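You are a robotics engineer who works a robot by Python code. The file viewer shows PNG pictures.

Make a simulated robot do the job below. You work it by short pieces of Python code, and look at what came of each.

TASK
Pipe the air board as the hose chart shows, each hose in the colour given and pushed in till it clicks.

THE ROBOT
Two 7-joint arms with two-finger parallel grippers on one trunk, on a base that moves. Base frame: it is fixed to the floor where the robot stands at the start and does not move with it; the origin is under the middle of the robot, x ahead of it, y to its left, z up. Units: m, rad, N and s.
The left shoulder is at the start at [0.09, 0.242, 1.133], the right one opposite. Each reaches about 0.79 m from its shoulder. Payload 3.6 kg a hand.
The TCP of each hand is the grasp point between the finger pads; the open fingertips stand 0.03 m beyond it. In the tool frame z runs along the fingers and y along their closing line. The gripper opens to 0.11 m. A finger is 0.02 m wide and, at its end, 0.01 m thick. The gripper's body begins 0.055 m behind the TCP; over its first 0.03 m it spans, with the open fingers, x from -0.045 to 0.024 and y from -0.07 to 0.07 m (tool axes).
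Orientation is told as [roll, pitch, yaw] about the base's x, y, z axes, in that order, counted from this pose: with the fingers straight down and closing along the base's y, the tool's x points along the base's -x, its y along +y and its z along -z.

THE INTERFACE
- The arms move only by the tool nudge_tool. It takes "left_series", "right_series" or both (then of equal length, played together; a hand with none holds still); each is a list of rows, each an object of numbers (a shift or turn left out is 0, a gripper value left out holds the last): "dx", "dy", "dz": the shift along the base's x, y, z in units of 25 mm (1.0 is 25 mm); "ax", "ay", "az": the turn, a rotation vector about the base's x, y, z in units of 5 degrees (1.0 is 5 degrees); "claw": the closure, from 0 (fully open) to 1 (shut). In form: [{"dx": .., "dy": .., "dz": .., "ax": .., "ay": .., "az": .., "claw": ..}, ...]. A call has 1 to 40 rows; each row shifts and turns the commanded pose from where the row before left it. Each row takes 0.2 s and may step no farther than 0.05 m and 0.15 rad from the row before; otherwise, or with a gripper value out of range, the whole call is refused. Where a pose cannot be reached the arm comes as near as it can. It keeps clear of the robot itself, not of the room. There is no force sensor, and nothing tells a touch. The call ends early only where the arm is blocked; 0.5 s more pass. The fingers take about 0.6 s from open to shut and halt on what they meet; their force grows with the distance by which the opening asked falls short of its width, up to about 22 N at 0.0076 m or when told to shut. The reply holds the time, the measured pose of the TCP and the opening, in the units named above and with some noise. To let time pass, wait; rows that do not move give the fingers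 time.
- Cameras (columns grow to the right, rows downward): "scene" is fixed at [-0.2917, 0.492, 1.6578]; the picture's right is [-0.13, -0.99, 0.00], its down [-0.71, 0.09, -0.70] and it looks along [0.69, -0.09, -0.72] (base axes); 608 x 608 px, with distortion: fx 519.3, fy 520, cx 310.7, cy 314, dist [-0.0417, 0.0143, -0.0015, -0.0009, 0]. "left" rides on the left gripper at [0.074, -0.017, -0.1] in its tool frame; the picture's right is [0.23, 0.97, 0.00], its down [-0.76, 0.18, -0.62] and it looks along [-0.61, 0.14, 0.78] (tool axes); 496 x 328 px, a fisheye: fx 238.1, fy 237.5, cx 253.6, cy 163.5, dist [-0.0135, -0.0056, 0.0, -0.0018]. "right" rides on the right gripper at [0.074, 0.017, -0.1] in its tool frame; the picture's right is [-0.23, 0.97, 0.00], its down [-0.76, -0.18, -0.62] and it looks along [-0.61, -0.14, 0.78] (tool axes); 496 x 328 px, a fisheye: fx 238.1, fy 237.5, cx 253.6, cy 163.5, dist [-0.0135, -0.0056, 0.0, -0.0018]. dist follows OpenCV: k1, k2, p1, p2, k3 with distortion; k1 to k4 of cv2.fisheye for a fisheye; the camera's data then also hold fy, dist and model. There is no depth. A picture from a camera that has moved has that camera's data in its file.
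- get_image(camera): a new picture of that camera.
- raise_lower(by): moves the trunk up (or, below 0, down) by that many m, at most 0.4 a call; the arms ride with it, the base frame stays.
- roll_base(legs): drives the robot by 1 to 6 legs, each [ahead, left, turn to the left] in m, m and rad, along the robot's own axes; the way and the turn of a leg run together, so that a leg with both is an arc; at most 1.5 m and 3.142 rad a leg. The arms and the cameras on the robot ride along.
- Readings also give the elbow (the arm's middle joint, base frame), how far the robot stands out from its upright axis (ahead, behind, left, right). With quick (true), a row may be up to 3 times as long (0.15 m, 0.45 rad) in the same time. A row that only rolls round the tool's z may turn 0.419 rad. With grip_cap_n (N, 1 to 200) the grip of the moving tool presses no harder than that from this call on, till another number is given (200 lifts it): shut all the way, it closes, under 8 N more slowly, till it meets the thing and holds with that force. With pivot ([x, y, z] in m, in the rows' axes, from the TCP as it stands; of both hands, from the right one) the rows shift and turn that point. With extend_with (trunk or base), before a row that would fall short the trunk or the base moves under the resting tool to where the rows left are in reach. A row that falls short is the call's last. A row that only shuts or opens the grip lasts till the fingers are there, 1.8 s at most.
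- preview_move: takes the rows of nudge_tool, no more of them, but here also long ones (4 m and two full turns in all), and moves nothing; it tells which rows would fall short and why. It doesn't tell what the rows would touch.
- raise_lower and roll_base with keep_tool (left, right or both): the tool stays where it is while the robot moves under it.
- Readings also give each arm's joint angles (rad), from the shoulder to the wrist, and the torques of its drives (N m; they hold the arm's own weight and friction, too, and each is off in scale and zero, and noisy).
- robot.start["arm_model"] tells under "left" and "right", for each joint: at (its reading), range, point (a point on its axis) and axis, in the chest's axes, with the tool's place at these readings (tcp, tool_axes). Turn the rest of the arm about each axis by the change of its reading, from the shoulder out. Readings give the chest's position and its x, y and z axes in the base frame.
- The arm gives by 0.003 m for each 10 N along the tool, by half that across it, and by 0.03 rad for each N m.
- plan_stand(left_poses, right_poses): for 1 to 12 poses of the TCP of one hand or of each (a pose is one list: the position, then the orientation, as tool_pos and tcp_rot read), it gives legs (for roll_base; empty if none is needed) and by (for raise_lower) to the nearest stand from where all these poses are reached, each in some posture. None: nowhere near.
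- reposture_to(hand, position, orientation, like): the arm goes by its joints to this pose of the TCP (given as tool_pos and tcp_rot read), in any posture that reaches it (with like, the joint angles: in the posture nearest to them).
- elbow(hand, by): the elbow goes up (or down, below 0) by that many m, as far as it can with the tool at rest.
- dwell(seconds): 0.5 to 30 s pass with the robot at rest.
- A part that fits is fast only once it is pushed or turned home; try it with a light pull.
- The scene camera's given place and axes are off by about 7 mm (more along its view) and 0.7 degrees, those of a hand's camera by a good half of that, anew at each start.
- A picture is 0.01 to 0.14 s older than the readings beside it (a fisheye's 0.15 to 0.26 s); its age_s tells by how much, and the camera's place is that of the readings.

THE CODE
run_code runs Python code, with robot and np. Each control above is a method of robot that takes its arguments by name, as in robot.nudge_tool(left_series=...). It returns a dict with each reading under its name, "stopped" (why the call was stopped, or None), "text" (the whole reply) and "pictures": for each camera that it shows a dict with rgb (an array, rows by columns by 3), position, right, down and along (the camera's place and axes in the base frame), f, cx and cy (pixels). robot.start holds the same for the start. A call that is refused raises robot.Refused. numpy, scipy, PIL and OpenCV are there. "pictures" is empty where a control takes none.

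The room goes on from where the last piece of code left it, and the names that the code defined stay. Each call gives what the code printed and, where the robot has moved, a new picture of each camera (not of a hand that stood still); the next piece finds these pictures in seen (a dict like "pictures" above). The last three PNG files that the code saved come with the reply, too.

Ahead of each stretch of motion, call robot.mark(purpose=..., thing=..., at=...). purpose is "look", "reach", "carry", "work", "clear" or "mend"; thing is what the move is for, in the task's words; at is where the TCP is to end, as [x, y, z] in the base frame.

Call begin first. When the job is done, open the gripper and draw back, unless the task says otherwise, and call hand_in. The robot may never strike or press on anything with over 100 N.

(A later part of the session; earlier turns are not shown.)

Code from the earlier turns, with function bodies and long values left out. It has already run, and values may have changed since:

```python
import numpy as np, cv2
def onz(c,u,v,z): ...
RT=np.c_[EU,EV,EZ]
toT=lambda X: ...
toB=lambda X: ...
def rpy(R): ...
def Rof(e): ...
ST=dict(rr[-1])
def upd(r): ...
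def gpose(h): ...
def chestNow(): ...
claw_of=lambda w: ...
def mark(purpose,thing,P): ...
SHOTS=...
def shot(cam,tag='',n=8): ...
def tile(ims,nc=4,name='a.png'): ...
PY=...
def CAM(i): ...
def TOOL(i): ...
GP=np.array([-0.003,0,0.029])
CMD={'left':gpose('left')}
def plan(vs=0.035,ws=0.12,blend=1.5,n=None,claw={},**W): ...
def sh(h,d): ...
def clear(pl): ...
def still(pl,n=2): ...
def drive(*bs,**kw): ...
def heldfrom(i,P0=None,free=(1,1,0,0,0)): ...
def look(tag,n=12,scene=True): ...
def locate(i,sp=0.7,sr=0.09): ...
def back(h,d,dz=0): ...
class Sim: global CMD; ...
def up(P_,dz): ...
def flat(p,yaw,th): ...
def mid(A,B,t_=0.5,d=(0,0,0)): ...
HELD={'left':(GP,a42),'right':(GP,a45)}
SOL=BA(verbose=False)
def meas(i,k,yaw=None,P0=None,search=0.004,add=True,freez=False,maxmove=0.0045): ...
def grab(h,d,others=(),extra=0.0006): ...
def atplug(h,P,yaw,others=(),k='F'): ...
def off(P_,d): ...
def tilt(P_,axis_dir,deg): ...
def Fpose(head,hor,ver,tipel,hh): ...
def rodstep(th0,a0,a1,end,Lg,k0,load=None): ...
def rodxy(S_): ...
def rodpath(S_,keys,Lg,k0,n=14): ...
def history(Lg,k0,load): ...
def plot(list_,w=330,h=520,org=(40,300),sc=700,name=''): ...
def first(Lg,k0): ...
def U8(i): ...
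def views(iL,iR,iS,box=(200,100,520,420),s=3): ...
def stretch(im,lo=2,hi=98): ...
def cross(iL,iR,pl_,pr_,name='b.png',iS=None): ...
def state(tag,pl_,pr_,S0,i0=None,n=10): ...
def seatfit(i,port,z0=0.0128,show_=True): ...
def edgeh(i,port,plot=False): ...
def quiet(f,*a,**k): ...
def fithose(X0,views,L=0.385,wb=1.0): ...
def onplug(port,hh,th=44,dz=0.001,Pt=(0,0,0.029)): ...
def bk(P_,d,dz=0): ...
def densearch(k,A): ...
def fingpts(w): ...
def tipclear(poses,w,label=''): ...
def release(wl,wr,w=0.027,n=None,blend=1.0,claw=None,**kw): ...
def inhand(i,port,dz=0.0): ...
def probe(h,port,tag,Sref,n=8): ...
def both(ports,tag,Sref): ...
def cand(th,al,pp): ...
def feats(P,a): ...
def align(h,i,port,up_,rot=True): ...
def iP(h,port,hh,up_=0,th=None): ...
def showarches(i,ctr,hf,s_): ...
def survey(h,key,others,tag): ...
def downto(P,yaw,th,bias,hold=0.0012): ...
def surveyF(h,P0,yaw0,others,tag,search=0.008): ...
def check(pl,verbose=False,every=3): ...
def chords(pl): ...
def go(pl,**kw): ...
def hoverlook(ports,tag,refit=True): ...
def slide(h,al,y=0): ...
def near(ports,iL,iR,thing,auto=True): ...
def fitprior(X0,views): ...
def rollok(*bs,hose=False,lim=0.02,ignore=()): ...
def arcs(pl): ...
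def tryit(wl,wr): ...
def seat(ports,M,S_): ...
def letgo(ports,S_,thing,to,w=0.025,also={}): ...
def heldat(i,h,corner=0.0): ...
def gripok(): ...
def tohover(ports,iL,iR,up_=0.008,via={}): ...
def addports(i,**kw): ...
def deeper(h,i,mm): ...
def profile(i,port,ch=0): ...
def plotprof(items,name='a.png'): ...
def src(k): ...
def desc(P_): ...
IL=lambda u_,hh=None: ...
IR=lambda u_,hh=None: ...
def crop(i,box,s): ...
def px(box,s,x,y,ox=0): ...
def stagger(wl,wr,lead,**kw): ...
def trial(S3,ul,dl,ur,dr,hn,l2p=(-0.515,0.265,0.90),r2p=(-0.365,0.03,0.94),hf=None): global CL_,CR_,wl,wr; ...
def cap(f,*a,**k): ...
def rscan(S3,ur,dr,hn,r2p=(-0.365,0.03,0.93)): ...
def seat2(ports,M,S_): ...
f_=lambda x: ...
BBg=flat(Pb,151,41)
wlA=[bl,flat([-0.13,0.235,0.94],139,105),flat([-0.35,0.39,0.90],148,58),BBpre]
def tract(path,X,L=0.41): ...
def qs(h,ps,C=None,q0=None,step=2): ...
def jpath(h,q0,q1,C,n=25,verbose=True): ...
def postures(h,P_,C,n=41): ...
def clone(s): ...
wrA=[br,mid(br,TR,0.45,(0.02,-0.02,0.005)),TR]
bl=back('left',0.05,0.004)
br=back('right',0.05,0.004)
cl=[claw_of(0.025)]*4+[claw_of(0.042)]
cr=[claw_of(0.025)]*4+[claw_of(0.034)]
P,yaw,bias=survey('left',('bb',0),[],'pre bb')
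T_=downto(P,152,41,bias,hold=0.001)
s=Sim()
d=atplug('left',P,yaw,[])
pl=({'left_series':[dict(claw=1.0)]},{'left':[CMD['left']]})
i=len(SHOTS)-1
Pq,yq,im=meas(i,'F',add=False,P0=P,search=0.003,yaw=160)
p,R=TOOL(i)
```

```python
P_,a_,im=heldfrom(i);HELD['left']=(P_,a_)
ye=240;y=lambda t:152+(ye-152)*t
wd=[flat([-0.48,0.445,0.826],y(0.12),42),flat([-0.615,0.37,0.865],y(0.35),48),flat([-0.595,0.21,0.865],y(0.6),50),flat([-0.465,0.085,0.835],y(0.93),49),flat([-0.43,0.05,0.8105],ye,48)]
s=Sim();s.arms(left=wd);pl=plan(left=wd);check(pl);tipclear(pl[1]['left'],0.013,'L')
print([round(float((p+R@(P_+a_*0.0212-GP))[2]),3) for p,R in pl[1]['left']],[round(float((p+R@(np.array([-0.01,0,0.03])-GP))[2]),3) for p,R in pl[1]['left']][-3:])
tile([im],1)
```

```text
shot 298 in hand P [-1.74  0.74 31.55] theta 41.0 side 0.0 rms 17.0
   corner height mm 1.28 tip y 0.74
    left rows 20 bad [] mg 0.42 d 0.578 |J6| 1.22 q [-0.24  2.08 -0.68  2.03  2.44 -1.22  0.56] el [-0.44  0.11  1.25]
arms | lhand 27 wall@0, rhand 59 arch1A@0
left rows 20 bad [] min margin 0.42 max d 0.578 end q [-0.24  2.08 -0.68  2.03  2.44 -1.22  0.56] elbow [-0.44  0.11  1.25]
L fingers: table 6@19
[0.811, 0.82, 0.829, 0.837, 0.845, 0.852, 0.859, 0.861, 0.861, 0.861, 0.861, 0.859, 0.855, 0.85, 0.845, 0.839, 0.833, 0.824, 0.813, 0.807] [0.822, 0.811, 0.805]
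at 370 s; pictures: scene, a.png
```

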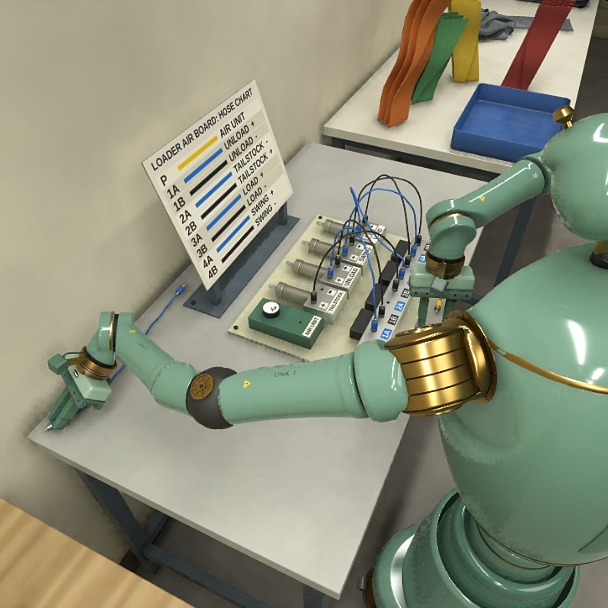

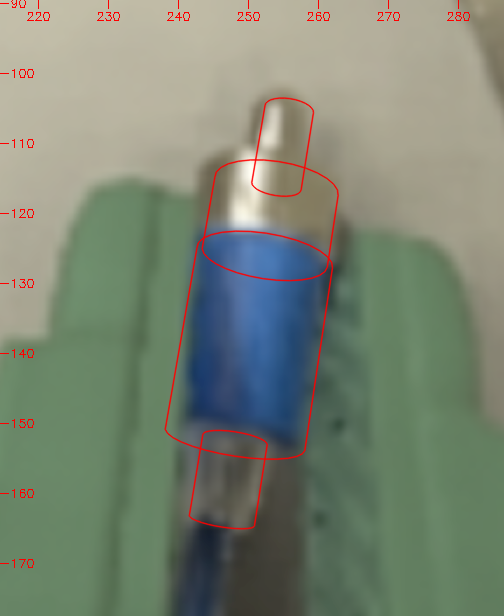

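```python
ye=238;y=lambda t:152+(ye-152)*t
wd=[flat([-0.475,0.448,0.824],y(0.12),42),flat([-0.54,0.385,0.84],y(0.32),45),flat([-0.54,0.22,0.84],y(0.62),48),flat([-0.468,0.06,0.828],y(0.94),49),flat([-0.44,0.02,0.8105],ye,48)]
s=Sim();s.arms(left=wd);pl=plan(left=wd);check(pl);tipclear(pl[1]['left'],0.013,'L')
o=tract([x[0][:2] for x in [CMD['left']]+wd],[-0.033,0.473]);print([(np.round(x,3),round(a)) for x,a in o[19::20]],min(np.linalg.norm(x-[-0.07,0.44]) for x,a in o))
TL=flat([-0.30,0.22,0.96],130,62);s.arms(left=[up(wd[-1],0.05),TL])
for SB in([-0.265,-0.35,95.0],[-0.25,-0.365,98.0]):
  for wrp in([-0.30,-0.06],[-0.26,-0.06]):
    s2=clone(s);print('--',SB,wrp);quiet(s2.roll,np.array(SB))
    PNg=flat([-0.44,0.02,0.807],236,43);WLw=flat([-0.58,0.28,0.95],100,48)
    quiet(s2.arms,left=[WLw],right=[up(PNg,0.04)]);s2.arms(right=[PNg])
    o2=tract([x[0][:2] for x in [CMD['left']]+wd]+[wrp],[-0.033,0.473],0.405)[-1];WR=flat(np.r_[wrp,0.85],o2[1]+180,80)
    PF=flat(np.r_[o2[0],0.842],o2[1],41);print(o2);s2.arms(right=[up(PNg,0.02),WR]);quiet(s2.arms,left=[PF]);s2.arms(left=[up(PF,-0.035)])
```

```text
left rows 17 bad [] mg 0.37 d 0.579 |J6| 1.35 q [ 0.11  1.97 -0.94  2.14  2.26 -1.35  0.75] el [-0.48  0.08  1.23]
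arms | lhand 27 wall@0, rhand 59 arch1A@0
left rows 17 bad [] min margin 0.37 max d 0.579 end q [ 0.11  1.97 -0.94  2.14  2.26 -1.35  0.75] elbow [-0.48  0.08  1.23]
L fingers: table 6@16
[(array([-0.066,  0.472]), 3), (array([-0.137,  0.463]), 11), (array([-0.193,  0.438]), 32), (array([-0.233,  0.396]), 55), (array([-0.243,  0.38 ]), 61)] 0.03201946073626309
    left rows 19 bad [] mg 0.19 d 0.333 |J6| 1.35 q [ 0.68  1.79 -0.51  2.29  1.99 -2.07 -0.33] el [-0.51  0.07  1.19]
arms | rhand 59 arch1A@0
-- [-0.265, -0.35, 95.0] [-0.3, -0.06]
    right rows 2 bad [] mg 0.40 d 0.532 |J6| 1.37 q [ 1.46 -0.   -1.71  1.18 -1.35  1.37 -1.91] el [-0.09  0.05  1.03]
arms | rarm 58 arch1A@1
(array([-0.2572,  0.3427]), np.float64(83.93178119846287))
    right rows 9 bad [] mg 0.39 d 0.526 |J6| 1.23 q [ 1.97  0.12 -1.96  2.12 -1.77  1.25 -1.41] el [-0.05  0.07  1.18]
arms | rarm 55 arch1A@1, rtor 31 @8
    left rows 2 bad [] mg 0.33 d 0.550 |J6| 1.21 q [ 1.18 -0.08 -1.19  1.04  0.5  -1.21 -1.82] el [-0.49 -0.01  0.97]
arms | rtor 31 @0, L-R 41 @1
-- [-0.265, -0.35, 95.0] [-0.26, -0.06]
    right rows 2 bad [] mg 0.40 d 0.532 |J6| 1.37 q [ 1.46 -0.   -1.71  1.18 -1.35  1.37 -1.91] el [-0.09  0.05  1.03]
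arms | rarm 58 arch1A@1
(array([-0.2533,  0.3449]), np.float64(89.05092080450031))
    right rows 10 bad [] mg 0.29 d 0.526 |J6| 1.22 q [ 1.99  0.23 -2.01  2.23 -1.8   1.25 -1.5 ] el [-0.01  0.07  1.19]
arms | rarm 53 arch1A@2, rtor 25 @9
    left rows 2 bad [] mg 0.28 d 0.559 |J6| 1.25 q [ 1.23 -0.12 -1.28  0.96  0.53 -1.25 -1.66] el [-0.47 -0.01  0.98]
arms | rtor 25 @0
-- [-0.25, -0.365, 98.0] [-0.3, -0.06]
    right rows 2 bad [] mg 0.41 d 0.539 |J6| 1.38 q [ 1.47  0.01 -1.71  1.12 -1.32  1.38 -1.93] el [-0.09  0.05  1.04]
arms | 
(array([-0.2572,  0.3427]), np.float64(83.93178119846287))
    right rows 9 bad [] mg 0.43 d 0.533 |J6| 1.24 q [ 1.96  0.15 -1.96  2.09 -1.76  1.27 -1.42] el [-0.05  0.07  1.18]
arms | rarm 57 arch1A@1, rtor 49 @8
    left rows 2 bad [] mg 0.26 d 0.569 |J6| 1.06 q [ 1.28 -0.14 -1.32  0.87  0.59 -1.06 -1.85] el [-0.47 -0.03  0.99]
arms | rtor 49 @0, L-R 25 @1
-- [-0.25, -0.365, 98.0] [-0.26, -0.06]
    right rows 2 bad [] mg 0.41 d 0.539 |J6| 1.38 q [ 1.47  0.01 -1.71  1.12 -1.32  1.38 -1.93] el [-0.09  0.05  1.04]
arms | 
(array([-0.2533,  0.3449]), np.float64(89.05092080450031))
    right rows 10 bad [] mg 0.32 d 0.534 |J6| 1.23 q [ 1.99  0.26 -2.01  2.2  -1.79  1.26 -1.52] el [-0.01  0.07  1.19]
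arms | rarm 55 arch1A@2, rtor 41 @9
    left rows 2 bad [] mg 0.19 d 0.578 |J6| 1.09 q [ 1.32 -0.21 -1.41  0.78  0.61 -1.09 -1.71] el [-0.45 -0.03  1.01]
arms | rtor 41 @0, L-R 45 @1
at 370 s; pictures: scene
```

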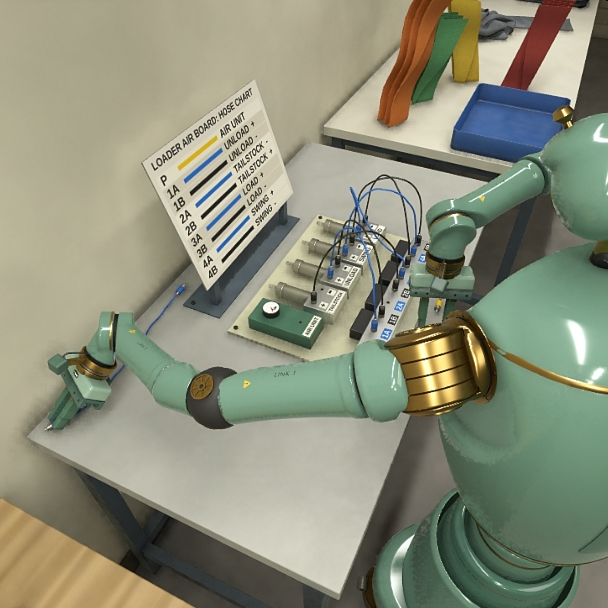

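```python
wd=wd[:3]+[flat([-0.458,0.056,0.828],y(0.95),49),flat([-0.427,0.016,0.811],240,48)]
pl=plan(left=wd);check(pl)
mark('carry','blue hose, out from behind the chart to the front of the table',wd[-1])
go(still(pl,1))
iL,iR,iS=look('bb dragged',n=10)
print(ST['left_grip_width'])
addports(iS);locate(iS);c=CAM(iS)
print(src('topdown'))
```

```text
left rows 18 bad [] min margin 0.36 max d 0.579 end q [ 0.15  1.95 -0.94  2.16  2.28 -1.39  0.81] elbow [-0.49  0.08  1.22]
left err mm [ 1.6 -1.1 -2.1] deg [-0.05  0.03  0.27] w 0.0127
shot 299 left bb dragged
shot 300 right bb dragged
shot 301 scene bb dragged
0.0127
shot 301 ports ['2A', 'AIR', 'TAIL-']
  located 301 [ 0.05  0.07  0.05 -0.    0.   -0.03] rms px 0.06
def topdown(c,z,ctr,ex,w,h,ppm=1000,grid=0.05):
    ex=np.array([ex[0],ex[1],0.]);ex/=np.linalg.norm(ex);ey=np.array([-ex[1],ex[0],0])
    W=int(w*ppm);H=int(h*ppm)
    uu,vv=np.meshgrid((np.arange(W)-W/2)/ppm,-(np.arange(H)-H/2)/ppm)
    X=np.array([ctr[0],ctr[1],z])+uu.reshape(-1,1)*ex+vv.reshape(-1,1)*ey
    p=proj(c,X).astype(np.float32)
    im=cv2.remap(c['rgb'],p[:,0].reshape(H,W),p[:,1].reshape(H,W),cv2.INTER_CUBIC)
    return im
at 374 s; pictures: scene, left
```

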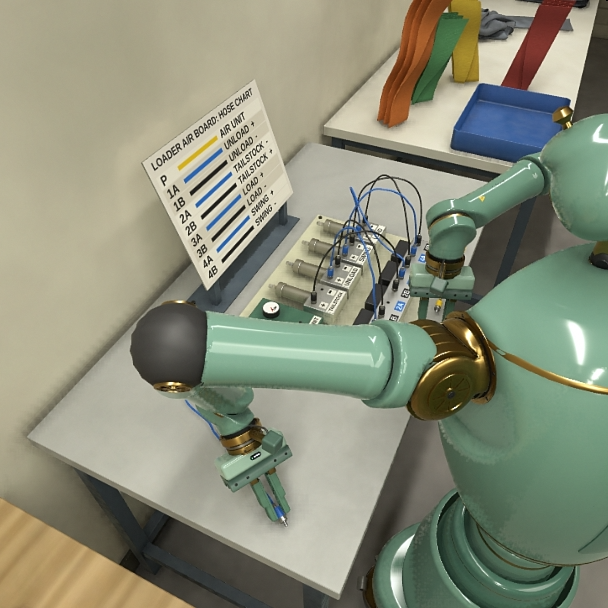

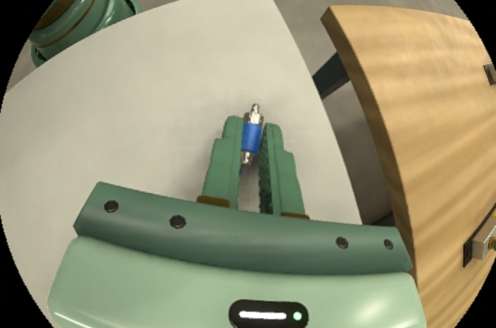

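```python
for p_ in((188,403),(200,418),(216,437),(281,514)): print(np.round(onz(c,*p_,0.803),3))
tile([cv2.resize(U8(iR),None,fx=2,fy=2,interpolation=cv2.INTER_CUBIC),crop(iL,(190,90,310,230),5)],2)
```

```text
[-0.302  0.277  0.803]
[-0.321  0.237  0.803]
[-0.343  0.187  0.803]
[-0.423  0.011  0.803]
at 374 s; pictures: a.png
```

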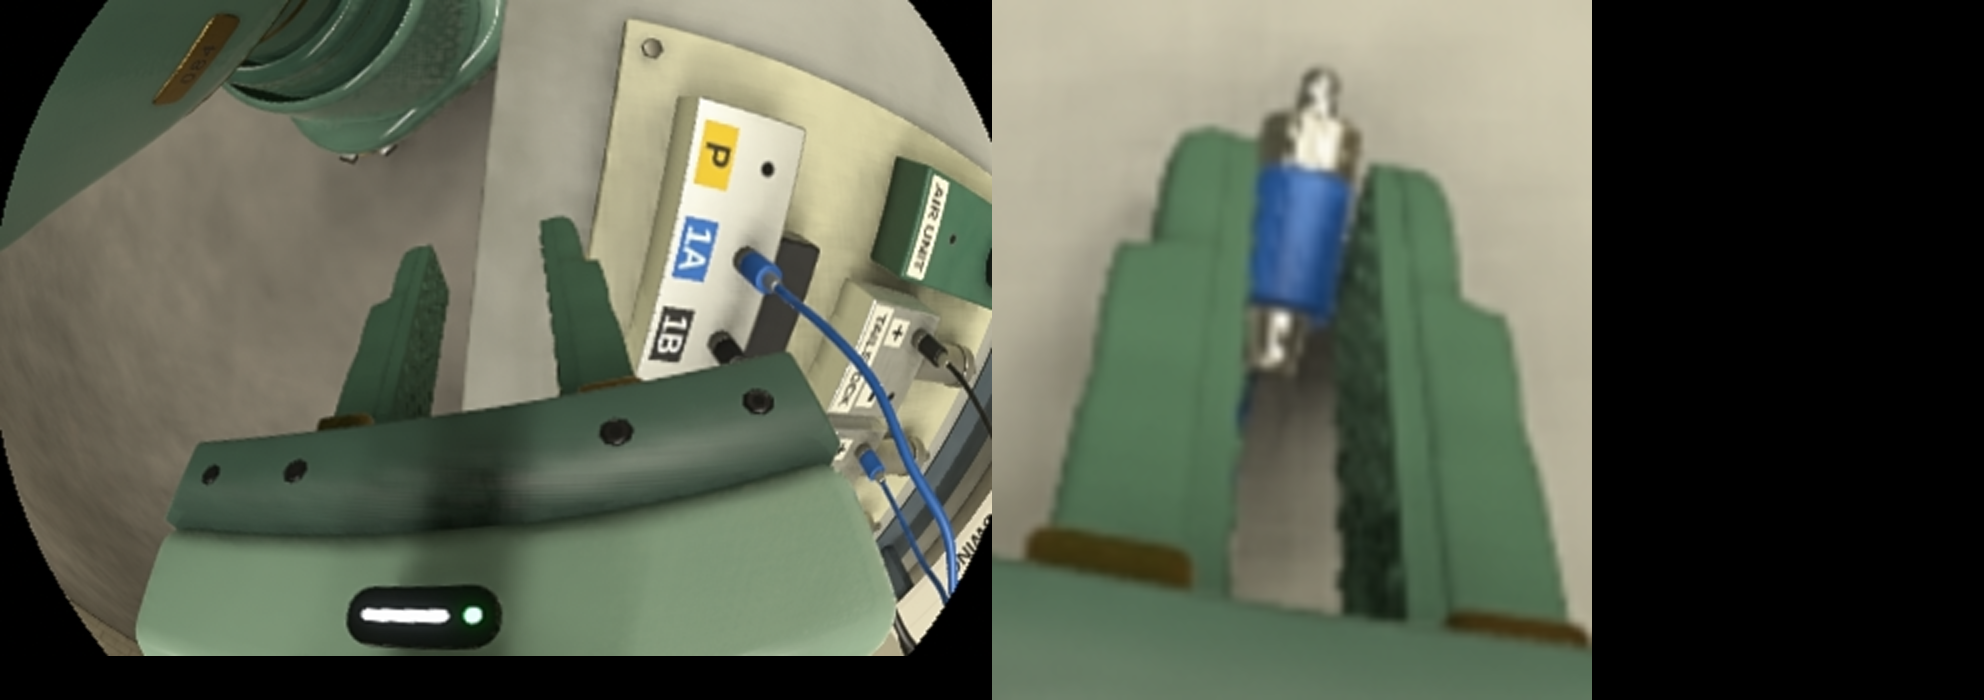

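```python
TL=flat([-0.30,0.22,0.96],130,62)
mark('clear','blue hose, laid within reach of both hands',TL)
pl=({'left_series':[dict(claw=claw_of(0.034))]},{'left':[CMD['left']]});go(pl)
P,yaw,bias=surveyF('left',np.array([-0.427,0.012,SOL['zp']]),248,[],'bb N laid',search=0.012);print(P,yaw,bias)
```

```text
left err mm [ 1.6 -1.6 -1.9] deg [-0.05  0.03  0.27] w 0.0336
shot 302 left bb N laid
shot 302 ports []
302 F [-0.4266  0.0114  0.8067] yaw 246.7 rms 16.1 moved [ 0.4 -0.6  0. ] 
est-cmd [ 2.  -2.5 -1. ]
[-0.4266  0.0114  0.8067] 246.71648428142535 [ 0.002  -0.0025 -0.001 ]
at 374 s; pictures: scene, left, a.png
```

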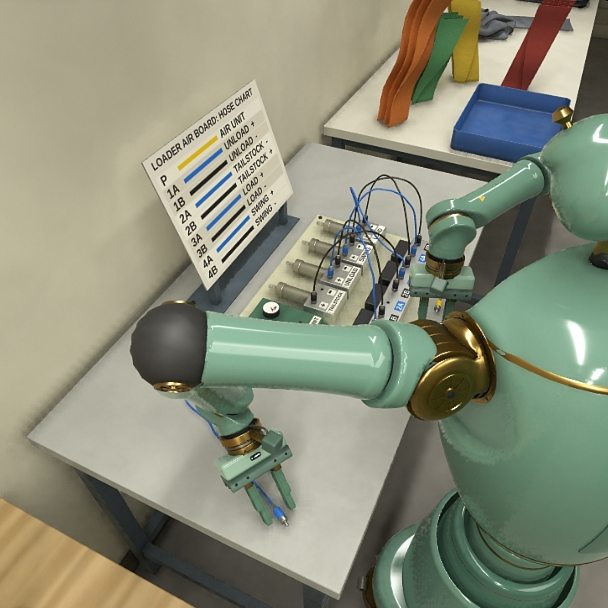

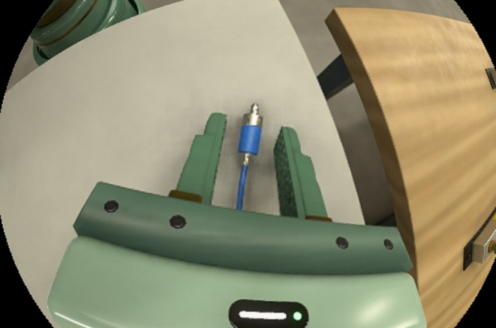

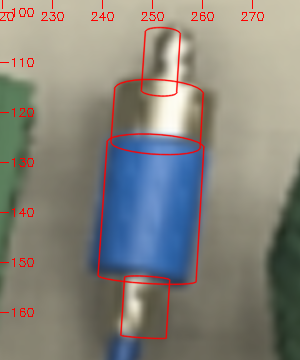

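```python
SOL['pl'][('bb',0)]=P.copy();PY[('bb',0)]=244;SOL['pl'].pop(('bb',1),None)
for k in list(SOL['pl']):
    if k!=('bb',0) and not(isinstance(k,tuple) and k[0]=='y'): SOL.setdefault('old',{})[k]=SOL['pl'].pop(k)
for h in CMD:
    p,R=gpose(h);CMD[h]=(p.copy(),R.copy())
SB=np.array([-0.265,-0.35,94.0]);PNg=flat(P,244,43);WLw=flat([-0.56,0.29,0.95],98,46)
for TL,vp in((flat([-0.22,0.24,0.96],105,62),(-0.39,0.15,0.92)),(flat([-0.25,0.27,0.96],115,60),(-0.42,0.17,0.91))):
    u1=off(CMD['left'],[0.0,0.008,0.04]);wl=[u1,(np.array(vp),mid(u1,TL,0.4)[1]),TL]
    s=Sim();s.arms(left=wl);s.roll(SB);print(desc(s.P['left']));s.arms(left=[WLw],right=[up(PNg,0.04)]);s.arms(right=[PNg])
```

```text
left rows 23 bad [] mg 0.23 d 0.331 |J6| 1.24 q [-0.24  1.69  0.47  2.25  1.86 -2.   -0.7 ] el [-0.48  0.1   1.16]
arms | 
roll | rhand 52 arch1A@0
(array([-0.762,  0.035,  0.96 ]), 'head 154 el -62', 'y', array([0.43, 0.9 , 0.  ]))
    left rows 11 bad [] mg 0.16 d 0.419 |J6| 1.07 q [-0.99  2.39  0.98  1.8   1.24 -1.07 -1.43] el [-0.73 -0.06  1.21]
    right rows 11 bad [] mg 0.37 d 0.529 |J6| 1.46 q [ 1.55 -0.03 -1.71  1.19 -1.34  1.53 -2.03] el [-0.09  0.06  1.06]
arms | 
    right rows 2 bad [] mg 0.35 d 0.541 |J6| 1.53 q [ 1.46 -0.05 -1.71  1.11 -1.4   1.53 -2.08] el [-0.1   0.05  1.03]
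arms | 
    left rows 22 bad [] mg 0.32 d 0.354 |J6| 1.24 q [ 0.54  1.4  -0.17  2.16  1.96 -2.47 -0.48] el [-0.48  0.1   1.09]
arms | 
roll | rhand 52 arch1A@0
(array([-0.804,  0.031,  0.96 ]), 'head 164 el -60', 'y', array([ 0.27,  0.96, -0.  ]))
    left rows 12 bad [] mg 0.31 d 0.419 |J6| 1.86 q [ 1.09  0.61 -0.68  1.8   1.1  -1.86 -1.81] el [-0.69 -0.07  0.98]
    right rows 12 bad [] mg 0.37 d 0.529 |J6| 1.46 q [ 1.55 -0.03 -1.71  1.19 -1.34  1.53 -2.03] el [-0.09  0.06  1.06]
arms | 
    right rows 2 bad [] mg 0.35 d 0.541 |J6| 1.53 q [ 1.46 -0.05 -1.71  1.11 -1.4   1.53 -2.08] el [-0.1   0.05  1.03]
arms |
at 374 s; pictures: none, as the robot has not moved
```

```python
pl=plan(left=wl);check(pl);tipclear(pl[1]['left'],0.034,'L');go(pl);print(np.round(ST['left_joint angles'],2),np.round(toT(ST['left_elbow']),2))
shot('left','bb free',8);iL=len(SHOTS)-1;shot('scene','bb free',8);iS=len(SHOTS)-1;addports(iS);locate(iS);addports(iL);locate(iL)
```

```text
left rows 22 bad [] min margin 0.32 max d 0.354 end q [ 0.54  1.4  -0.17  2.16  1.96 -2.47 -0.48] elbow [-0.48  0.1   1.09]
L fingers: table 17@0
left err mm [ 0.4  2.6 -1.9] deg [ 0.17 -0.03 -0.2 ] w 0.0336
[ 0.06  1.87  0.02  2.15  1.79 -1.76 -0.69] [-0.47  0.09  1.22]
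shot 303 left bb free
shot 304 scene bb free
shot 304 ports ['2A', 'AIR', 'TAIL-']
  located 304 [ 0.03 -0.    0.07  0.    0.    0.01] rms px 0.03
shot 303 ports []
at 379 s; pictures: scene, left
```

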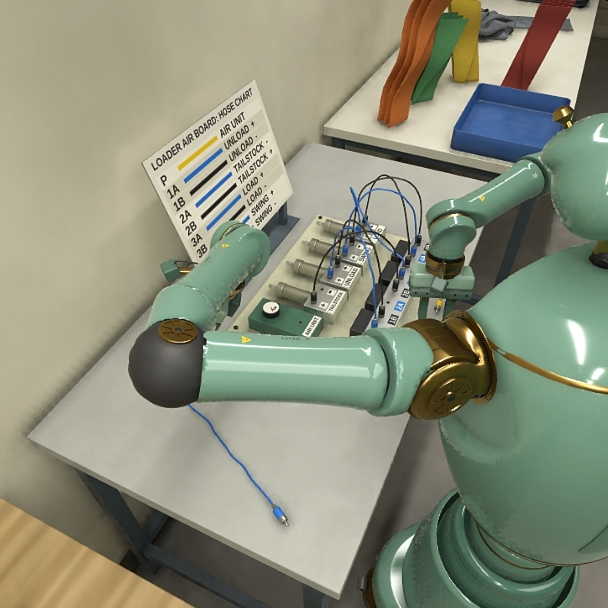

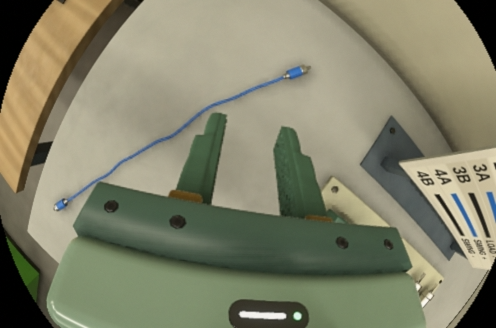

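```python
c=CAM(iL);a_=onz(c,289,75,SOL['zp']);b_=onz(c,308,68,SOL['zp']);yF=np.degrees(np.arctan2(*(b_-a_)[1::-1]));print(a_,b_,yF)
PF0,yF,im=meas(iL,'F',add=False,P0=a_*0.6+b_*0.4,search=0.006,yaw=yF);P2,y2,im2=meas(iS,('bb',0),add=False,yaw=244,search=0.004);tile([im,im2],2)
s=Sim();s.roll(SB);s.arms(left=[WLw],right=[up(PNg,0.04)]);s.arms(right=[PNg])
for wrp in([-0.31,-0.05],[-0.28,-0.05]):
    s2=clone(s);o2=tract([P[:2],wrp],PF0[:2],0.405)[-1];WR=flat(np.r_[wrp,0.85],o2[1]+180,80)
    PF=flat(np.r_[o2[0],0.842],o2[1],41);print(o2);s2.arms(right=[up(PNg,0.02),WR]);s2.arms(left=[PF]);s2.arms(left=[up(PF,-0.035)])
```

```text
[-0.2414  0.3749  0.8067] [-0.2266  0.4009  0.8067] 60.27487671600761
303 F [-0.2362  0.3855  0.8067] yaw 60.8 rms 9.4 moved [-0.7  0.2  0. ] 
304 ('bb', 0) [-0.426   0.0118  0.8067] yaw 241.4 rms 12.6 moved [0.6 0.4 0. ] 
roll | rhand 52 arch1A@0
    left rows 12 bad [] mg 0.16 d 0.419 |J6| 1.07 q [-0.99  2.39  0.98  1.8   1.24 -1.07 -1.43] el [-0.73 -0.06  1.21]
    right rows 12 bad [] mg 0.37 d 0.529 |J6| 1.46 q [ 1.55 -0.03 -1.71  1.19 -1.34  1.53 -2.03] el [-0.09  0.06  1.06]
arms | 
    right rows 2 bad [] mg 0.35 d 0.541 |J6| 1.53 q [ 1.46 -0.05 -1.71  1.11 -1.4   1.53 -2.09] el [-0.1   0.05  1.03]
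arms | 
(array([-0.2486,  0.3503]), np.float64(81.27787620436018))
    right rows 9 bad [] mg 0.36 d 0.535 |J6| 1.33 q [ 1.87  0.13 -1.88  2.06 -1.85  1.39 -1.45] el [-0.04  0.07  1.15]
arms | rarm 56 arch1A@2, rtor 42 @8
    left rows 12 bad [] mg 0.03 d 0.544 |J6| 1.07 q [ 1.13 -0.11 -0.98  1.09  0.48 -1.28 -1.99] el [-0.48 -0.02  0.96]
arms | larm 52 wood@4, rtor 42 @0, L-R 21 @11
    left rows 2 bad [] mg 0.31 d 0.554 |J6| 1.16 q [ 1.15 -0.09 -1.11  1.01  0.47 -1.16 -1.93] el [-0.48 -0.01  0.96]
arms | rtor 42 @0, L-R 24 @1
(array([-0.2461,  0.3536]), np.float64(85.19351391495937))
    right rows 9 bad [] mg 0.37 d 0.534 |J6| 1.27 q [ 1.96  0.19 -1.96  2.14 -1.79  1.29 -1.5 ] el [-0.02  0.07  1.18]
arms | rarm 58 arch1A@2, rtor 38 @8
    left rows 12 bad [] mg 0.02 d 0.551 |J6| 1.07 q [ 1.19 -0.13 -1.07  1.03  0.5  -1.3  -1.86] el [-0.47 -0.01  0.98]
arms | larm 58 wood@4, rtor 38 @0, L-R 42 @11
    left rows 2 bad [] mg 0.29 d 0.562 |J6| 1.18 q [ 1.22 -0.11 -1.24  0.94  0.52 -1.18 -1.77] el [-0.47 -0.01  0.98]
arms | rtor 38 @0, L-R 44 @0
at 379 s; pictures: a.png
```

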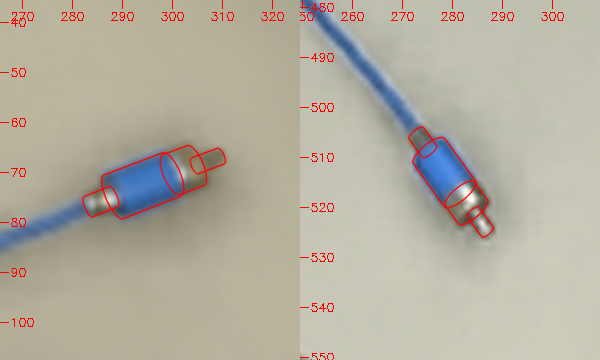

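```python
SB=np.array([-0.265,-0.35,94.0]);PNg=flat(P,242.5,43);PY[('bb',0)]=242.5
mark('reach','blue hose for 2A to TAILSTOCK -, its near plug',PNg)
rollok(SB);drive(SB)
C=chestNow();q0=np.array(ST['left_joint angles'])
for WLw in(flat([-0.56,0.29,0.95],98,46),flat([-0.52,0.33,0.93],92,44)):
    o=[x for x in postures('left',WLw,C,81) if x['q'][0]>0.8 and x['el'][2]>0.98 and x['el'][2]<1.06];x=max(o,key=lambda x:x['mg']);print(np.round(x['q'],2),np.round(x['el'],2),round(x['mg'],2));jpath('left',q0,x['q'],C)
    s=Sim();s.P['left']=WLw;s.q['left']=x['q'];s.el['left']=x['el'];s.arms(right=[up(PNg,0.04)]);s.arms(right=[PNg])
```

```text
roll | rhand 52 arch1A@0
[[0.00829437624820099, 0.08730937064951318, 0.8619186273916547]]
left G [-0.8016  0.0412  0.9584] z [-0.479  0.146 -0.865] x [-0.83   0.244  0.501] w 0.0336 q [ 0.06  1.87  0.02  2.15  1.78 -1.75 -0.7 ] el [-0.82 -0.25  1.22]
right G [-0.35   -0.0265  0.9007] z [-0.076 -0.197 -0.977] x [-0.361 -0.908  0.211] w 0.0334 q [ 1.87  0.08 -1.71  1.9  -1.78  1.53 -1.39] el [-0.05  0.07  1.16]
base [-0.2666 -0.3486 93.2461] chest [-0.274 -0.276  1.135] t 381.5
[ 1.4   0.82 -1.15  1.82  1.19 -1.61 -1.64] [-0.74 -0.06  1.06] 0.69
len 0.41 rot 74 dev 0.08 zmin 0.882 hand 0.053 woodstuff arm 0.109 woodstuff tor 0.272
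    right rows 7 bad [] mg 0.38 d 0.526 |J6| 1.44 q [ 1.55 -0.03 -1.71  1.21 -1.33  1.5  -1.99] el [-0.09  0.06  1.06]
arms | 
    right rows 2 bad [] mg 0.35 d 0.538 |J6| 1.50 q [ 1.46 -0.05 -1.71  1.13 -1.4   1.5  -2.05] el [-0.09  0.05  1.03]
arms | 
[ 1.41  0.7  -1.22  1.66  1.08 -1.42 -1.78] [-0.71 -0.04  1.05] 0.85
len 0.49 rot 83 dev 0.10 zmin 0.856 hand 0.034 woodstuff arm 0.092 woodstuff tor 0.275
    right rows 7 bad [] mg 0.38 d 0.526 |J6| 1.44 q [ 1.55 -0.03 -1.71  1.21 -1.33  1.5  -1.99] el [-0.09  0.06  1.06]
arms | 
    right rows 2 bad [] mg 0.35 d 0.538 |J6| 1.50 q [ 1.46 -0.05 -1.71  1.13 -1.4   1.5  -2.05] el [-0.09  0.05  1.03]
arms |
at 382 s; pictures: scene, right, left
```

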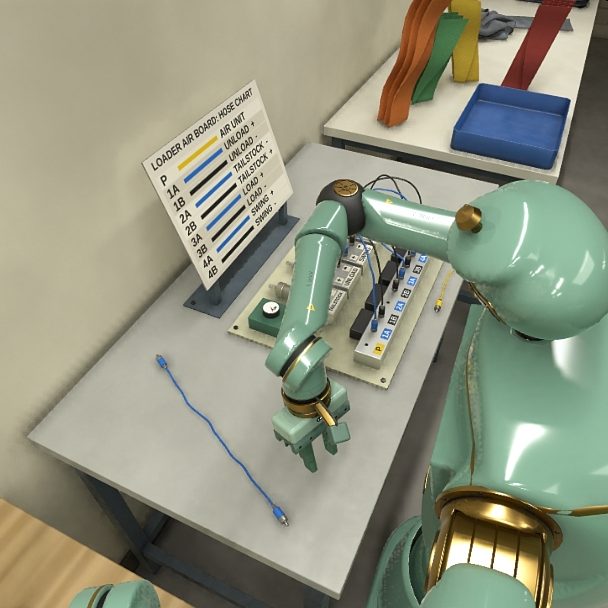

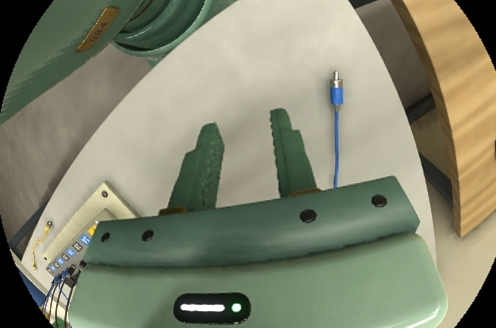

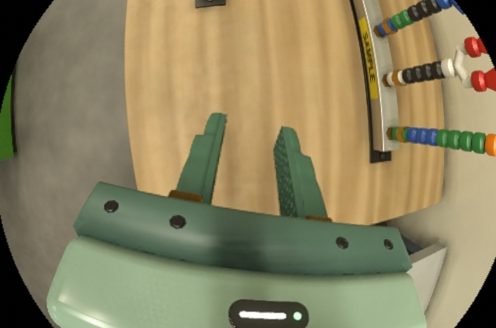

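```python
r=upd(robot.elbow(hand='left',by=-0.15));print(np.round(ST['left_joint angles'],2),np.round(toT(ST['left_elbow']),2))
for h in CMD:
    p,R=gpose(h);CMD[h]=(p.copy(),R.copy())
WLw=flat([-0.52,0.31,0.94],94,45);wl=[mid(CMD['left'],WLw,0.5,(0.03,-0.03,0.0)),WLw];wr=[mid(CMD['right'],up(PNg,0.04),0.6,(0,0,0.005)),up(PNg,0.04)]
s=Sim();s.arms(left=wl,right=wr);s.arms(right=[PNg])
WR=flat([-0.285,-0.05,0.85],264,80);PF=flat([-0.247,0.353,0.842],80,41);s.arms(right=[up(PNg,0.02),WR]);s.arms(left=[PF]);s.arms(left=[up(PF,-0.035)])
pl=plan(left=wl,right=wr);check(pl)
```

```text
[-0.36  1.63  0.61  2.15  1.85 -2.12 -0.61] [-0.83 -0.25  1.15]
    left rows 14 bad [] mg 0.10 d 0.430 |J6| 1.05 q [-1.05  2.46  1.02  1.75  1.2  -1.05 -1.43] el [-0.7  -0.03  1.2 ]
    right rows 14 bad [] mg 0.37 d 0.527 |J6| 1.44 q [ 1.56 -0.03 -1.71  1.21 -1.33  1.5  -1.99] el [-0.09  0.06  1.06]
arms | 
    right rows 2 bad [] mg 0.35 d 0.538 |J6| 1.50 q [ 1.46 -0.06 -1.71  1.13 -1.39  1.5  -2.05] el [-0.09  0.05  1.03]
arms | 
    right rows 9 bad [] mg 0.36 d 0.532 |J6| 1.25 q [ 1.98  0.15 -1.96  2.12 -1.76  1.27 -1.48] el [-0.03  0.07  1.18]
arms | rarm 55 arch1A@2, rtor 36 @8
    left rows 10 bad [] mg 0.02 d 0.539 |J6| 1.05 q [ 1.11 -0.09 -0.94  1.12  0.48 -1.29 -2.04] el [-0.48 -0.01  0.95]
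arms | larm 52 wood@3, rtor 36 @0, L-R 44 @9
    left rows 2 bad [] mg 0.32 d 0.549 |J6| 1.18 q [ 1.11 -0.08 -1.02  1.04  0.45 -1.18 -2.  ] el [-0.48 -0.02  0.95]
arms | rtor 36 @0, L-R 45 @0
left rows 14 bad [] min margin 0.10 max d 0.430 end q [-1.05  2.46  1.02  1.75  1.2  -1.05 -1.43] elbow [-0.7  -0.03  1.2 ]
right rows 14 bad [] min margin 0.37 max d 0.527 end q [ 1.56 -0.03 -1.71  1.21 -1.33  1.5  -1.99] elbow [-0.09  0.06  1.06]
at 383 s; pictures: scene
```

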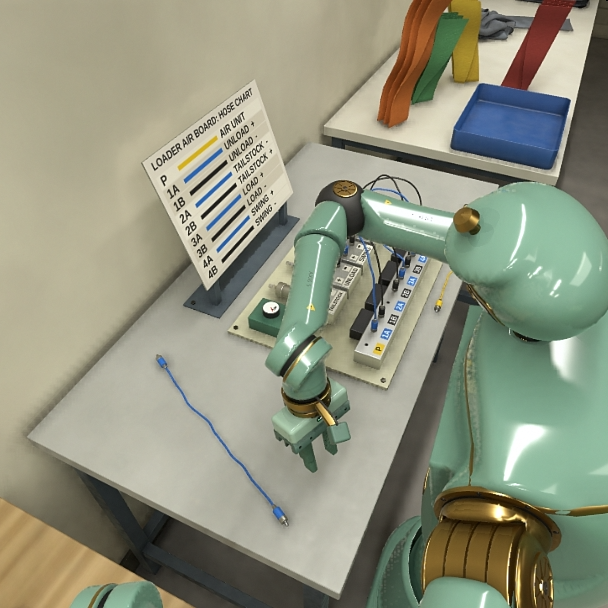

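```python
C=chestNow();q0=np.array(ST['left_joint angles']);c_=[]
for WLw in(flat([-0.52,0.31,0.94],94,45),flat([-0.50,0.25,0.99],94,50),flat([-0.48,0.28,1.0],92,48),flat([-0.52,0.22,1.0],100,55),flat([-0.44,0.33,0.98],88,45)):
    for zl in(1.03,1.09,1.14):
        o=[x for x in postures('left',WLw,C,121) if x['q'][0]>0.5 and x['q'][1]<1.4 and x['mg']>0.4]
        x=min(o,key=lambda x:abs(x['el'][2]-zl));print(desc(WLw)[:2],np.round(x['q'],2),np.round(x['el'],2),end=' ');jpath('left',q0,x['q'],C);c_.append((WLw,x))
```

```text
(array([-0.52,  0.31,  0.94]), 'head 94 el -45') [ 1.33  0.7  -1.07  1.75  1.12 -1.61 -1.73] [-0.71 -0.04  1.03] len 0.49 rot 82 dev 0.10 zmin 0.856 hand 0.049 woodstuff arm 0.107 woodstuff tor 0.267
(array([-0.52,  0.31,  0.94]), 'head 94 el -45') [ 1.61  0.76 -1.45  1.75  1.17 -1.42 -1.62] [-0.72 -0.04  1.09] len 0.48 rot 87 dev 0.10 zmin 0.854 hand 0.047 wood arm 0.114 woodstuff tor 0.271
(array([-0.52,  0.31,  0.94]), 'head 94 el -45') [ 1.83  0.76 -1.75  1.75  1.19 -1.26 -1.54] [-0.72 -0.04  1.14] len 0.48 rot 93 dev 0.10 zmin 0.849 hand 0.041 wood arm 0.122 woodstuff tor 0.270
(array([-0.5 ,  0.25,  0.99]), 'head 94 el -50') [ 1.33  0.67 -0.9   1.95  1.44 -2.07 -1.5 ] [-0.7  -0.04  1.03] len 0.45 rot 79 dev 0.08 zmin 0.888 hand 0.082 woodstuff arm 0.119 wood tor 0.237
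(array([-0.5 ,  0.25,  0.99]), 'head 94 el -50') [ 1.55  0.77 -1.19  1.95  1.46 -1.84 -1.47] [-0.72 -0.04  1.09] len 0.44 rot 82 dev 0.08 zmin 0.891 hand 0.084 woodstuff arm 0.142 woodstuff tor 0.237
(array([-0.5 ,  0.25,  0.99]), 'head 94 el -50') [ 1.82  0.81 -1.54  1.95  1.47 -1.62 -1.44] [-0.73 -0.05  1.14] len 0.43 rot 87 dev 0.08 zmin 0.890 hand 0.084 wood arm 0.138 woodstuff tor 0.237
(array([-0.48,  0.28,  1.  ]), 'head 92 el -48') [ 1.33  0.56 -0.85  1.84  1.35 -2.03 -1.61] [-0.67 -0.02  1.03] len 0.50 rot 83 dev 0.10 zmin 0.879 hand 0.063 woodstuff arm 0.105 wood tor 0.243
(array([-0.48,  0.28,  1.  ]), 'head 92 el -48') [ 1.57  0.68 -1.19  1.84  1.4  -1.79 -1.55] [-0.7  -0.02  1.09] len 0.49 rot 87 dev 0.09 zmin 0.883 hand 0.068 woodstuff arm 0.126 woodstuff tor 0.249
(array([-0.48,  0.28,  1.  ]), 'head 92 el -48') [ 1.8   0.72 -1.49  1.84  1.43 -1.59 -1.52] [-0.71 -0.03  1.14] len 0.48 rot 92 dev 0.09 zmin 0.882 hand 0.073 woodstuff arm 0.131 woodstuff tor 0.250
(array([-0.52,  0.22,  1.  ]), 'head 100 el -55') [ 1.32  0.67 -0.81  2.    1.69 -2.36 -1.25] [-0.7  -0.04  1.03] len 0.42 rot 74 dev 0.07 zmin 0.898 hand 0.092 woodstuff arm 0.120 wood tor 0.231
(array([-0.52,  0.22,  1.  ]), 'head 100 el -55') [ 1.54  0.79 -1.11  2.    1.66 -2.08 -1.28] [-0.73 -0.05  1.09] len 0.40 rot 76 dev 0.07 zmin 0.902 hand 0.094 woodstuff arm 0.143 woodstuff tor 0.231
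(array([-0.52,  0.22,  1.  ]), 'head 100 el -55') [ 1.82  0.85 -1.45  2.    1.65 -1.83 -1.31] [-0.74 -0.06  1.14] len 0.40 rot 80 dev 0.07 zmin 0.902 hand 0.097 wood arm 0.136 woodstuff tor 0.231
(array([-0.44,  0.33,  0.98]), 'head 88 el -45') [ 1.38  0.46 -0.98  1.64  1.16 -1.74 -1.79] [-0.65 -0.    1.03] len 0.59 rot 93 dev 0.13 zmin 0.849 hand 0.040 woodstuff arm 0.096 wood tor 0.250
(array([-0.44,  0.33,  0.98]), 'head 88 el -45') [ 1.61  0.55 -1.32  1.64  1.25 -1.54 -1.69] [-0.67 -0.    1.09] len 0.58 rot 98 dev 0.12 zmin 0.851 hand 0.043 wood arm 0.106 woodstuff tor 0.256
(array([-0.44,  0.33,  0.98]), 'head 88 el -45') [ 1.83  0.57 -1.62  1.64  1.3  -1.35 -1.62] [-0.67 -0.    1.14] len 0.57 rot 105 dev 0.12 zmin 0.848 hand 0.040 wood arm 0.114 woodstuff tor 0.257
at 383 s; pictures: none, as the robot has not moved
```

```python
c_=[]
for WLw in(flat([-0.55,0.21,1.02],102,52),flat([-0.54,0.22,1.04],100,50),flat([-0.57,0.19,1.01],106,55)):
    o=[x for x in postures('left',WLw,C,121) if x['q'][0]>0.5 and x['q'][1]<1.4 and x['mg']>0.4]
    x=min(o,key=lambda x:abs(x['el'][2]-1.08));print(desc(WLw)[:2],np.round(x['q'],2),np.round(x['el'],2),end=' ');jpath('left',q0,x['q'],C);c_.append((WLw,x))
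    s=Sim();s.P['left']=WLw;s.q['left']=x['q'];s.el['left']=x['el'];quiet(s.arms,right=[up(PNg,0.04)]);quiet(s.arms,right=[PNg]);s.arms(right=[up(PNg,0.02),WR],left=[flat([-0.43,0.32,0.93],92,44),PF])
```

```text
(array([-0.55,  0.21,  1.02]), 'head 102 el -52') [ 1.48  0.85 -0.98  2.07  1.68 -2.16 -1.27] [-0.74 -0.06  1.08] len 0.36 rot 70 dev 0.06 zmin 0.920 hand 0.101 woodstuff arm 0.141 woodstuff tor 0.227
    right rows 13 bad [] mg 0.36 d 0.534 |J6| 1.47 q [ 1.73  0.22 -1.75  2.12 -2.03  1.62 -1.58] el [-0.01  0.07  1.11]
    left rows 13 bad [] mg 0.41 d 0.539 |J6| 1.21 q [ 1.35  0.01 -1.37  1.12  0.72 -1.21 -1.76] el [-0.51  0.02  1.01]
arms | rarm 35 arch1A@9, rtor 36 @12, L-R 22 @6
(array([-0.54,  0.22,  1.04]), 'head 100 el -50') [ 1.49  0.81 -0.94  2.04  1.68 -2.19 -1.3 ] [-0.74 -0.05  1.08] len 0.38 rot 73 dev 0.06 zmin 0.923 hand 0.096 woodstuff arm 0.143 woodstuff tor 0.230
    right rows 13 bad [] mg 0.36 d 0.534 |J6| 1.47 q [ 1.73  0.22 -1.75  2.12 -2.03  1.62 -1.58] el [-0.01  0.07  1.11]
    left rows 13 bad [] mg 0.41 d 0.539 |J6| 1.21 q [ 1.35  0.01 -1.37  1.12  0.72 -1.21 -1.76] el [-0.51  0.02  1.01]
arms | rarm 35 arch1A@9, rtor 36 @12, L-R 22 @6
(array([-0.57,  0.19,  1.01]), 'head 106 el -55') [ 1.47  0.92 -0.98  2.1   1.76 -2.21 -1.18] [-0.76 -0.08  1.08] len 0.33 rot 66 dev 0.05 zmin 0.923 hand 0.109 woodstuff arm 0.138 woodstuff tor 0.226
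    right rows 14 bad [] mg 0.36 d 0.534 |J6| 1.47 q [ 1.68  0.23 -1.71  2.12 -2.09  1.68 -1.61] el [-0.01  0.07  1.1 ]
    left rows 14 bad [] mg 0.41 d 0.539 |J6| 1.21 q [ 1.35  0.01 -1.37  1.12  0.72 -1.21 -1.76] el [-0.51  0.02  1.01]
arms | rarm 34 arch1A@13, rtor 36 @13, L-R 25 @7
at 383 s; pictures: none, as the robot has not moved
```

```python
def tobase(P_): return [float(x) for x in toB(P_[0]-P_[1]@GP)],[float(x) for x in rpy(RT@P_[1])]
a,b=tobase(gpose('left'));print(np.round(a,4),ST['left_tool_pos'],np.round(b,3),ST['left_tcp_rot'])
assert np.allclose(a,ST['left_tool_pos'],atol=1e-3) and np.allclose(Rof(b),Rof(ST['left_tcp_rot']),atol=1e-2)
WLw,x=c_[0];a,b=tobase(WLw)
mark('reach','blue hose for 2A to TAILSTOCK -, its far plug',WLw)
r=upd(robot.reposture_to(hand='left',position=a,orientation=b,like=[float(v) for v in x['q']]));print(np.round(ST['left_joint angles'],2),np.round(toT(ST['left_elbow']),2),desc(gpose('left')))
for h in CMD:
    p,R=gpose(h);CMD[h]=(p.copy(),R.copy())
wr=[mid(CMD['right'],up(PNg,0.04),0.6,(0,0,0.005)),up(PNg,0.04)];pl=plan(right=wr);check(pl);clear(pl)
mark('reach','blue hose for 2A to TAILSTOCK -, its near plug',PNg)
go(still(pl,2))
P,yaw,bias=survey('right',('bb',0),[],'pre bbN');print(P,yaw,bias)
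```

```text
[-0.2212  0.7194  0.9851] [-0.2212, 0.7194, 0.9851] [ 0.006  0.527 -0.847] [0.006, 0.527, -0.847]
[ 1.49  0.86 -1.    2.07  1.68 -2.16 -1.26] [-0.75 -0.06  1.08] (array([-0.548,  0.211,  1.02 ]), 'head 102 el -52', 'y', array([0.98, 0.21, 0.  ]))
right rows 7 bad [] min margin 0.37 max d 0.526 end q [ 1.56 -0.03 -1.71  1.21 -1.33  1.5  -1.99] elbow [-0.09  0.06  1.06]
hand-hand gap [0.11 0.1  0.08 0.07 0.07 0.08 0.09]
right err mm [ 1.5 -0.  -0.7] deg [-0.02  0.05 -0.2 ] w 0.0334
shot 305 right pre bbN
shot 305 ports []
305 ('bb', 0) [-0.4253  0.0108  0.8067] yaw 241.1 rms 16.5 moved [ 1.3 -0.6  0. ] 
  located 305 [ 1.13 -0.27 -0.03  0.01  0.05  0.  ] rms px 0.07
305 ('bb', 0) [-0.4265  0.0114  0.8067] yaw 241.1 rms 16.5 moved [ 0.1 -0.   0. ] 
est-cmd [-0.6  0.8 -0.9]
[-0.4265  0.0114  0.8067] 241.0865560630132 [-0.0006  0.0008 -0.0009]
at 389 s; pictures: scene, right, left, a.png
```

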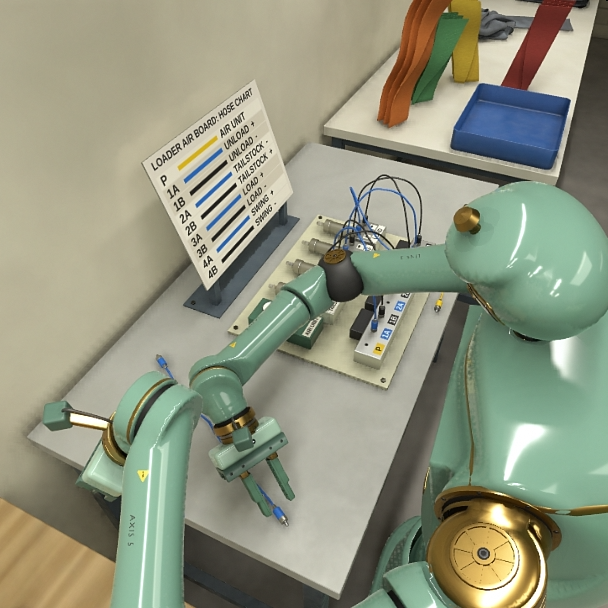

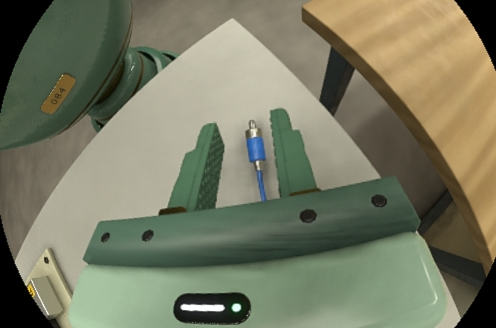

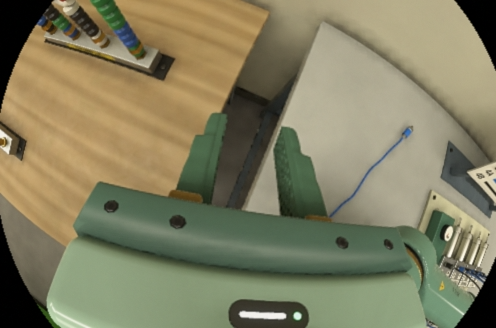

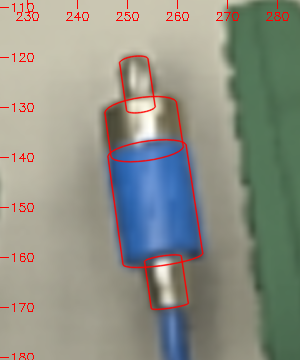

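```python
T_=downto(P,yaw,43,bias)
s=Sim();s.arms(right=[up(T_,0.012),T_])
pl=plan(right=[up(T_,0.012),T_],vs=0.024,blend=0.8);check(pl);go(still(pl,2))
d=atplug('right',P,yaw,[]);print(d)
```

```text
right rows 2 bad [] mg 0.37 d 0.533 |J6| 1.53 q [ 1.41 -0.03 -1.62  1.17 -1.5   1.53 -1.99] el [-0.09  0.04  1.02]
arms | rarm 50 arch1A@1
right rows 3 bad [] min margin 0.37 max d 0.533 end q [ 1.41 -0.03 -1.62  1.17 -1.5   1.53 -1.99] elbow [-0.09  0.04  1.02]
right err mm [-1.5 -2.2  0. ] deg [-0.17  0.01  0.07] w 0.0334
shot 306 right at F
shot 306 ports []
306 tmp [-0.4265  0.0099  0.8067] yaw 241.0 rms 16.7 moved [ 0.  -1.5  0. ] 
  located 306 [ 0.81  0.96  0.11 -0.04  0.03  0.  ] rms px 0.02
306 F [-0.4265  0.0114  0.8067] yaw 241.0 rms 16.7 moved [0. 0. 0.] 
plug - grasp point mm [ 1.1  1.5 -0.8] corner height mm 1.48 yaw diff -0.2 est-cmd [-1.7 -0.7 -1.3]
[ 0.0011  0.0015 -0.0008]
at 390 s; pictures: scene, right, a.png
```

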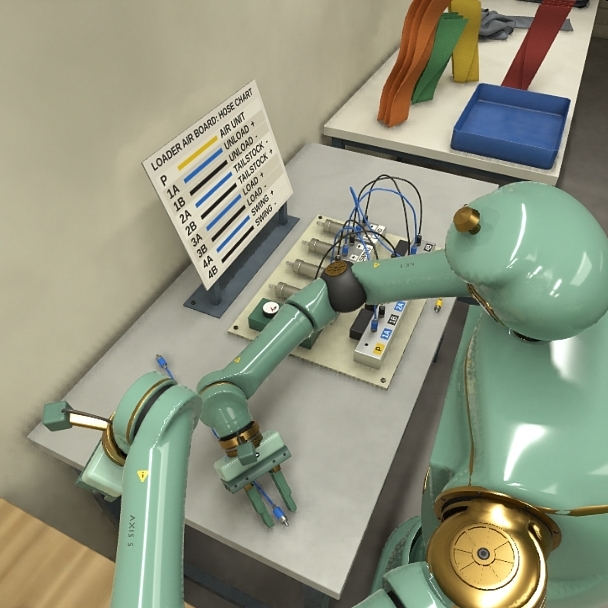

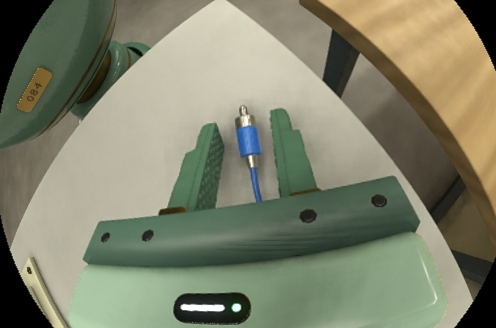

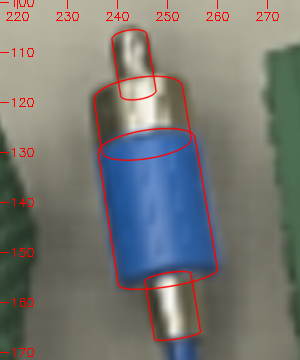

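```python
grab('right',d*[0.55,0.55,1],[],extra=0.0010)
print(HELD['right'],ST['right_grip_width'],np.round(toT(ST['right_elbow']),3))
WR=flat([-0.29,-0.048,0.85],263,80);PF=flat([-0.247,0.356,0.842],76,41)
wr=[up(CMD['right'],0.02),mid(up(CMD['right'],0.02),WR,0.5,(-0.012,-0.01,0.004)),WR];wl=[flat([-0.42,0.33,0.93],90,44),PF]
for lead in(2,4):
    pl=stagger(wl,wr,lead);clear(pl)
s=Sim();s.arms(right=wr);s.arms(left=wl)
```

```text
right err mm [ 0.  -0.4 -0.9] deg [-0.21 -0.06 -0.01] w 0.0124
shot 307 right closed
shot 307 ports []
shot 307 in hand P [-3.35  0.07 27.67] theta 42.7 side 0.0 rms 18.7
   corner height mm 0.03 tip y 0.07
(array([-0.0033,  0.0001,  0.0277]), array([0.6783, 0.    , 0.7348])) 0.0124 [-0.086  0.046  1.023]
hand-hand gap [0.11 0.1  0.09 0.08 0.09 0.1  0.11 0.12 0.13 0.12 0.11 0.1  0.08 0.07 0.06]
hand-hand gap [0.11 0.1  0.09 0.1  0.1  0.11 0.13 0.13 0.14 0.13 0.13 0.12 0.11 0.1  0.08 0.07 0.06]
    right rows 9 bad [] mg 0.38 d 0.527 |J6| 1.31 q [ 1.93  0.16 -1.92  2.1  -1.81  1.33 -1.48] el [-0.03  0.07  1.17]
arms | rarm 50 arch1A@1, rtor 38 @8
    left rows 13 bad [] mg 0.44 d 0.539 |J6| 1.13 q [ 1.35  0.04 -1.37  1.12  0.75 -1.13 -1.86] el [-0.51  0.02  1.01]
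arms | rtor 38 @0
at 391 s; pictures: scene, right, a.png
```

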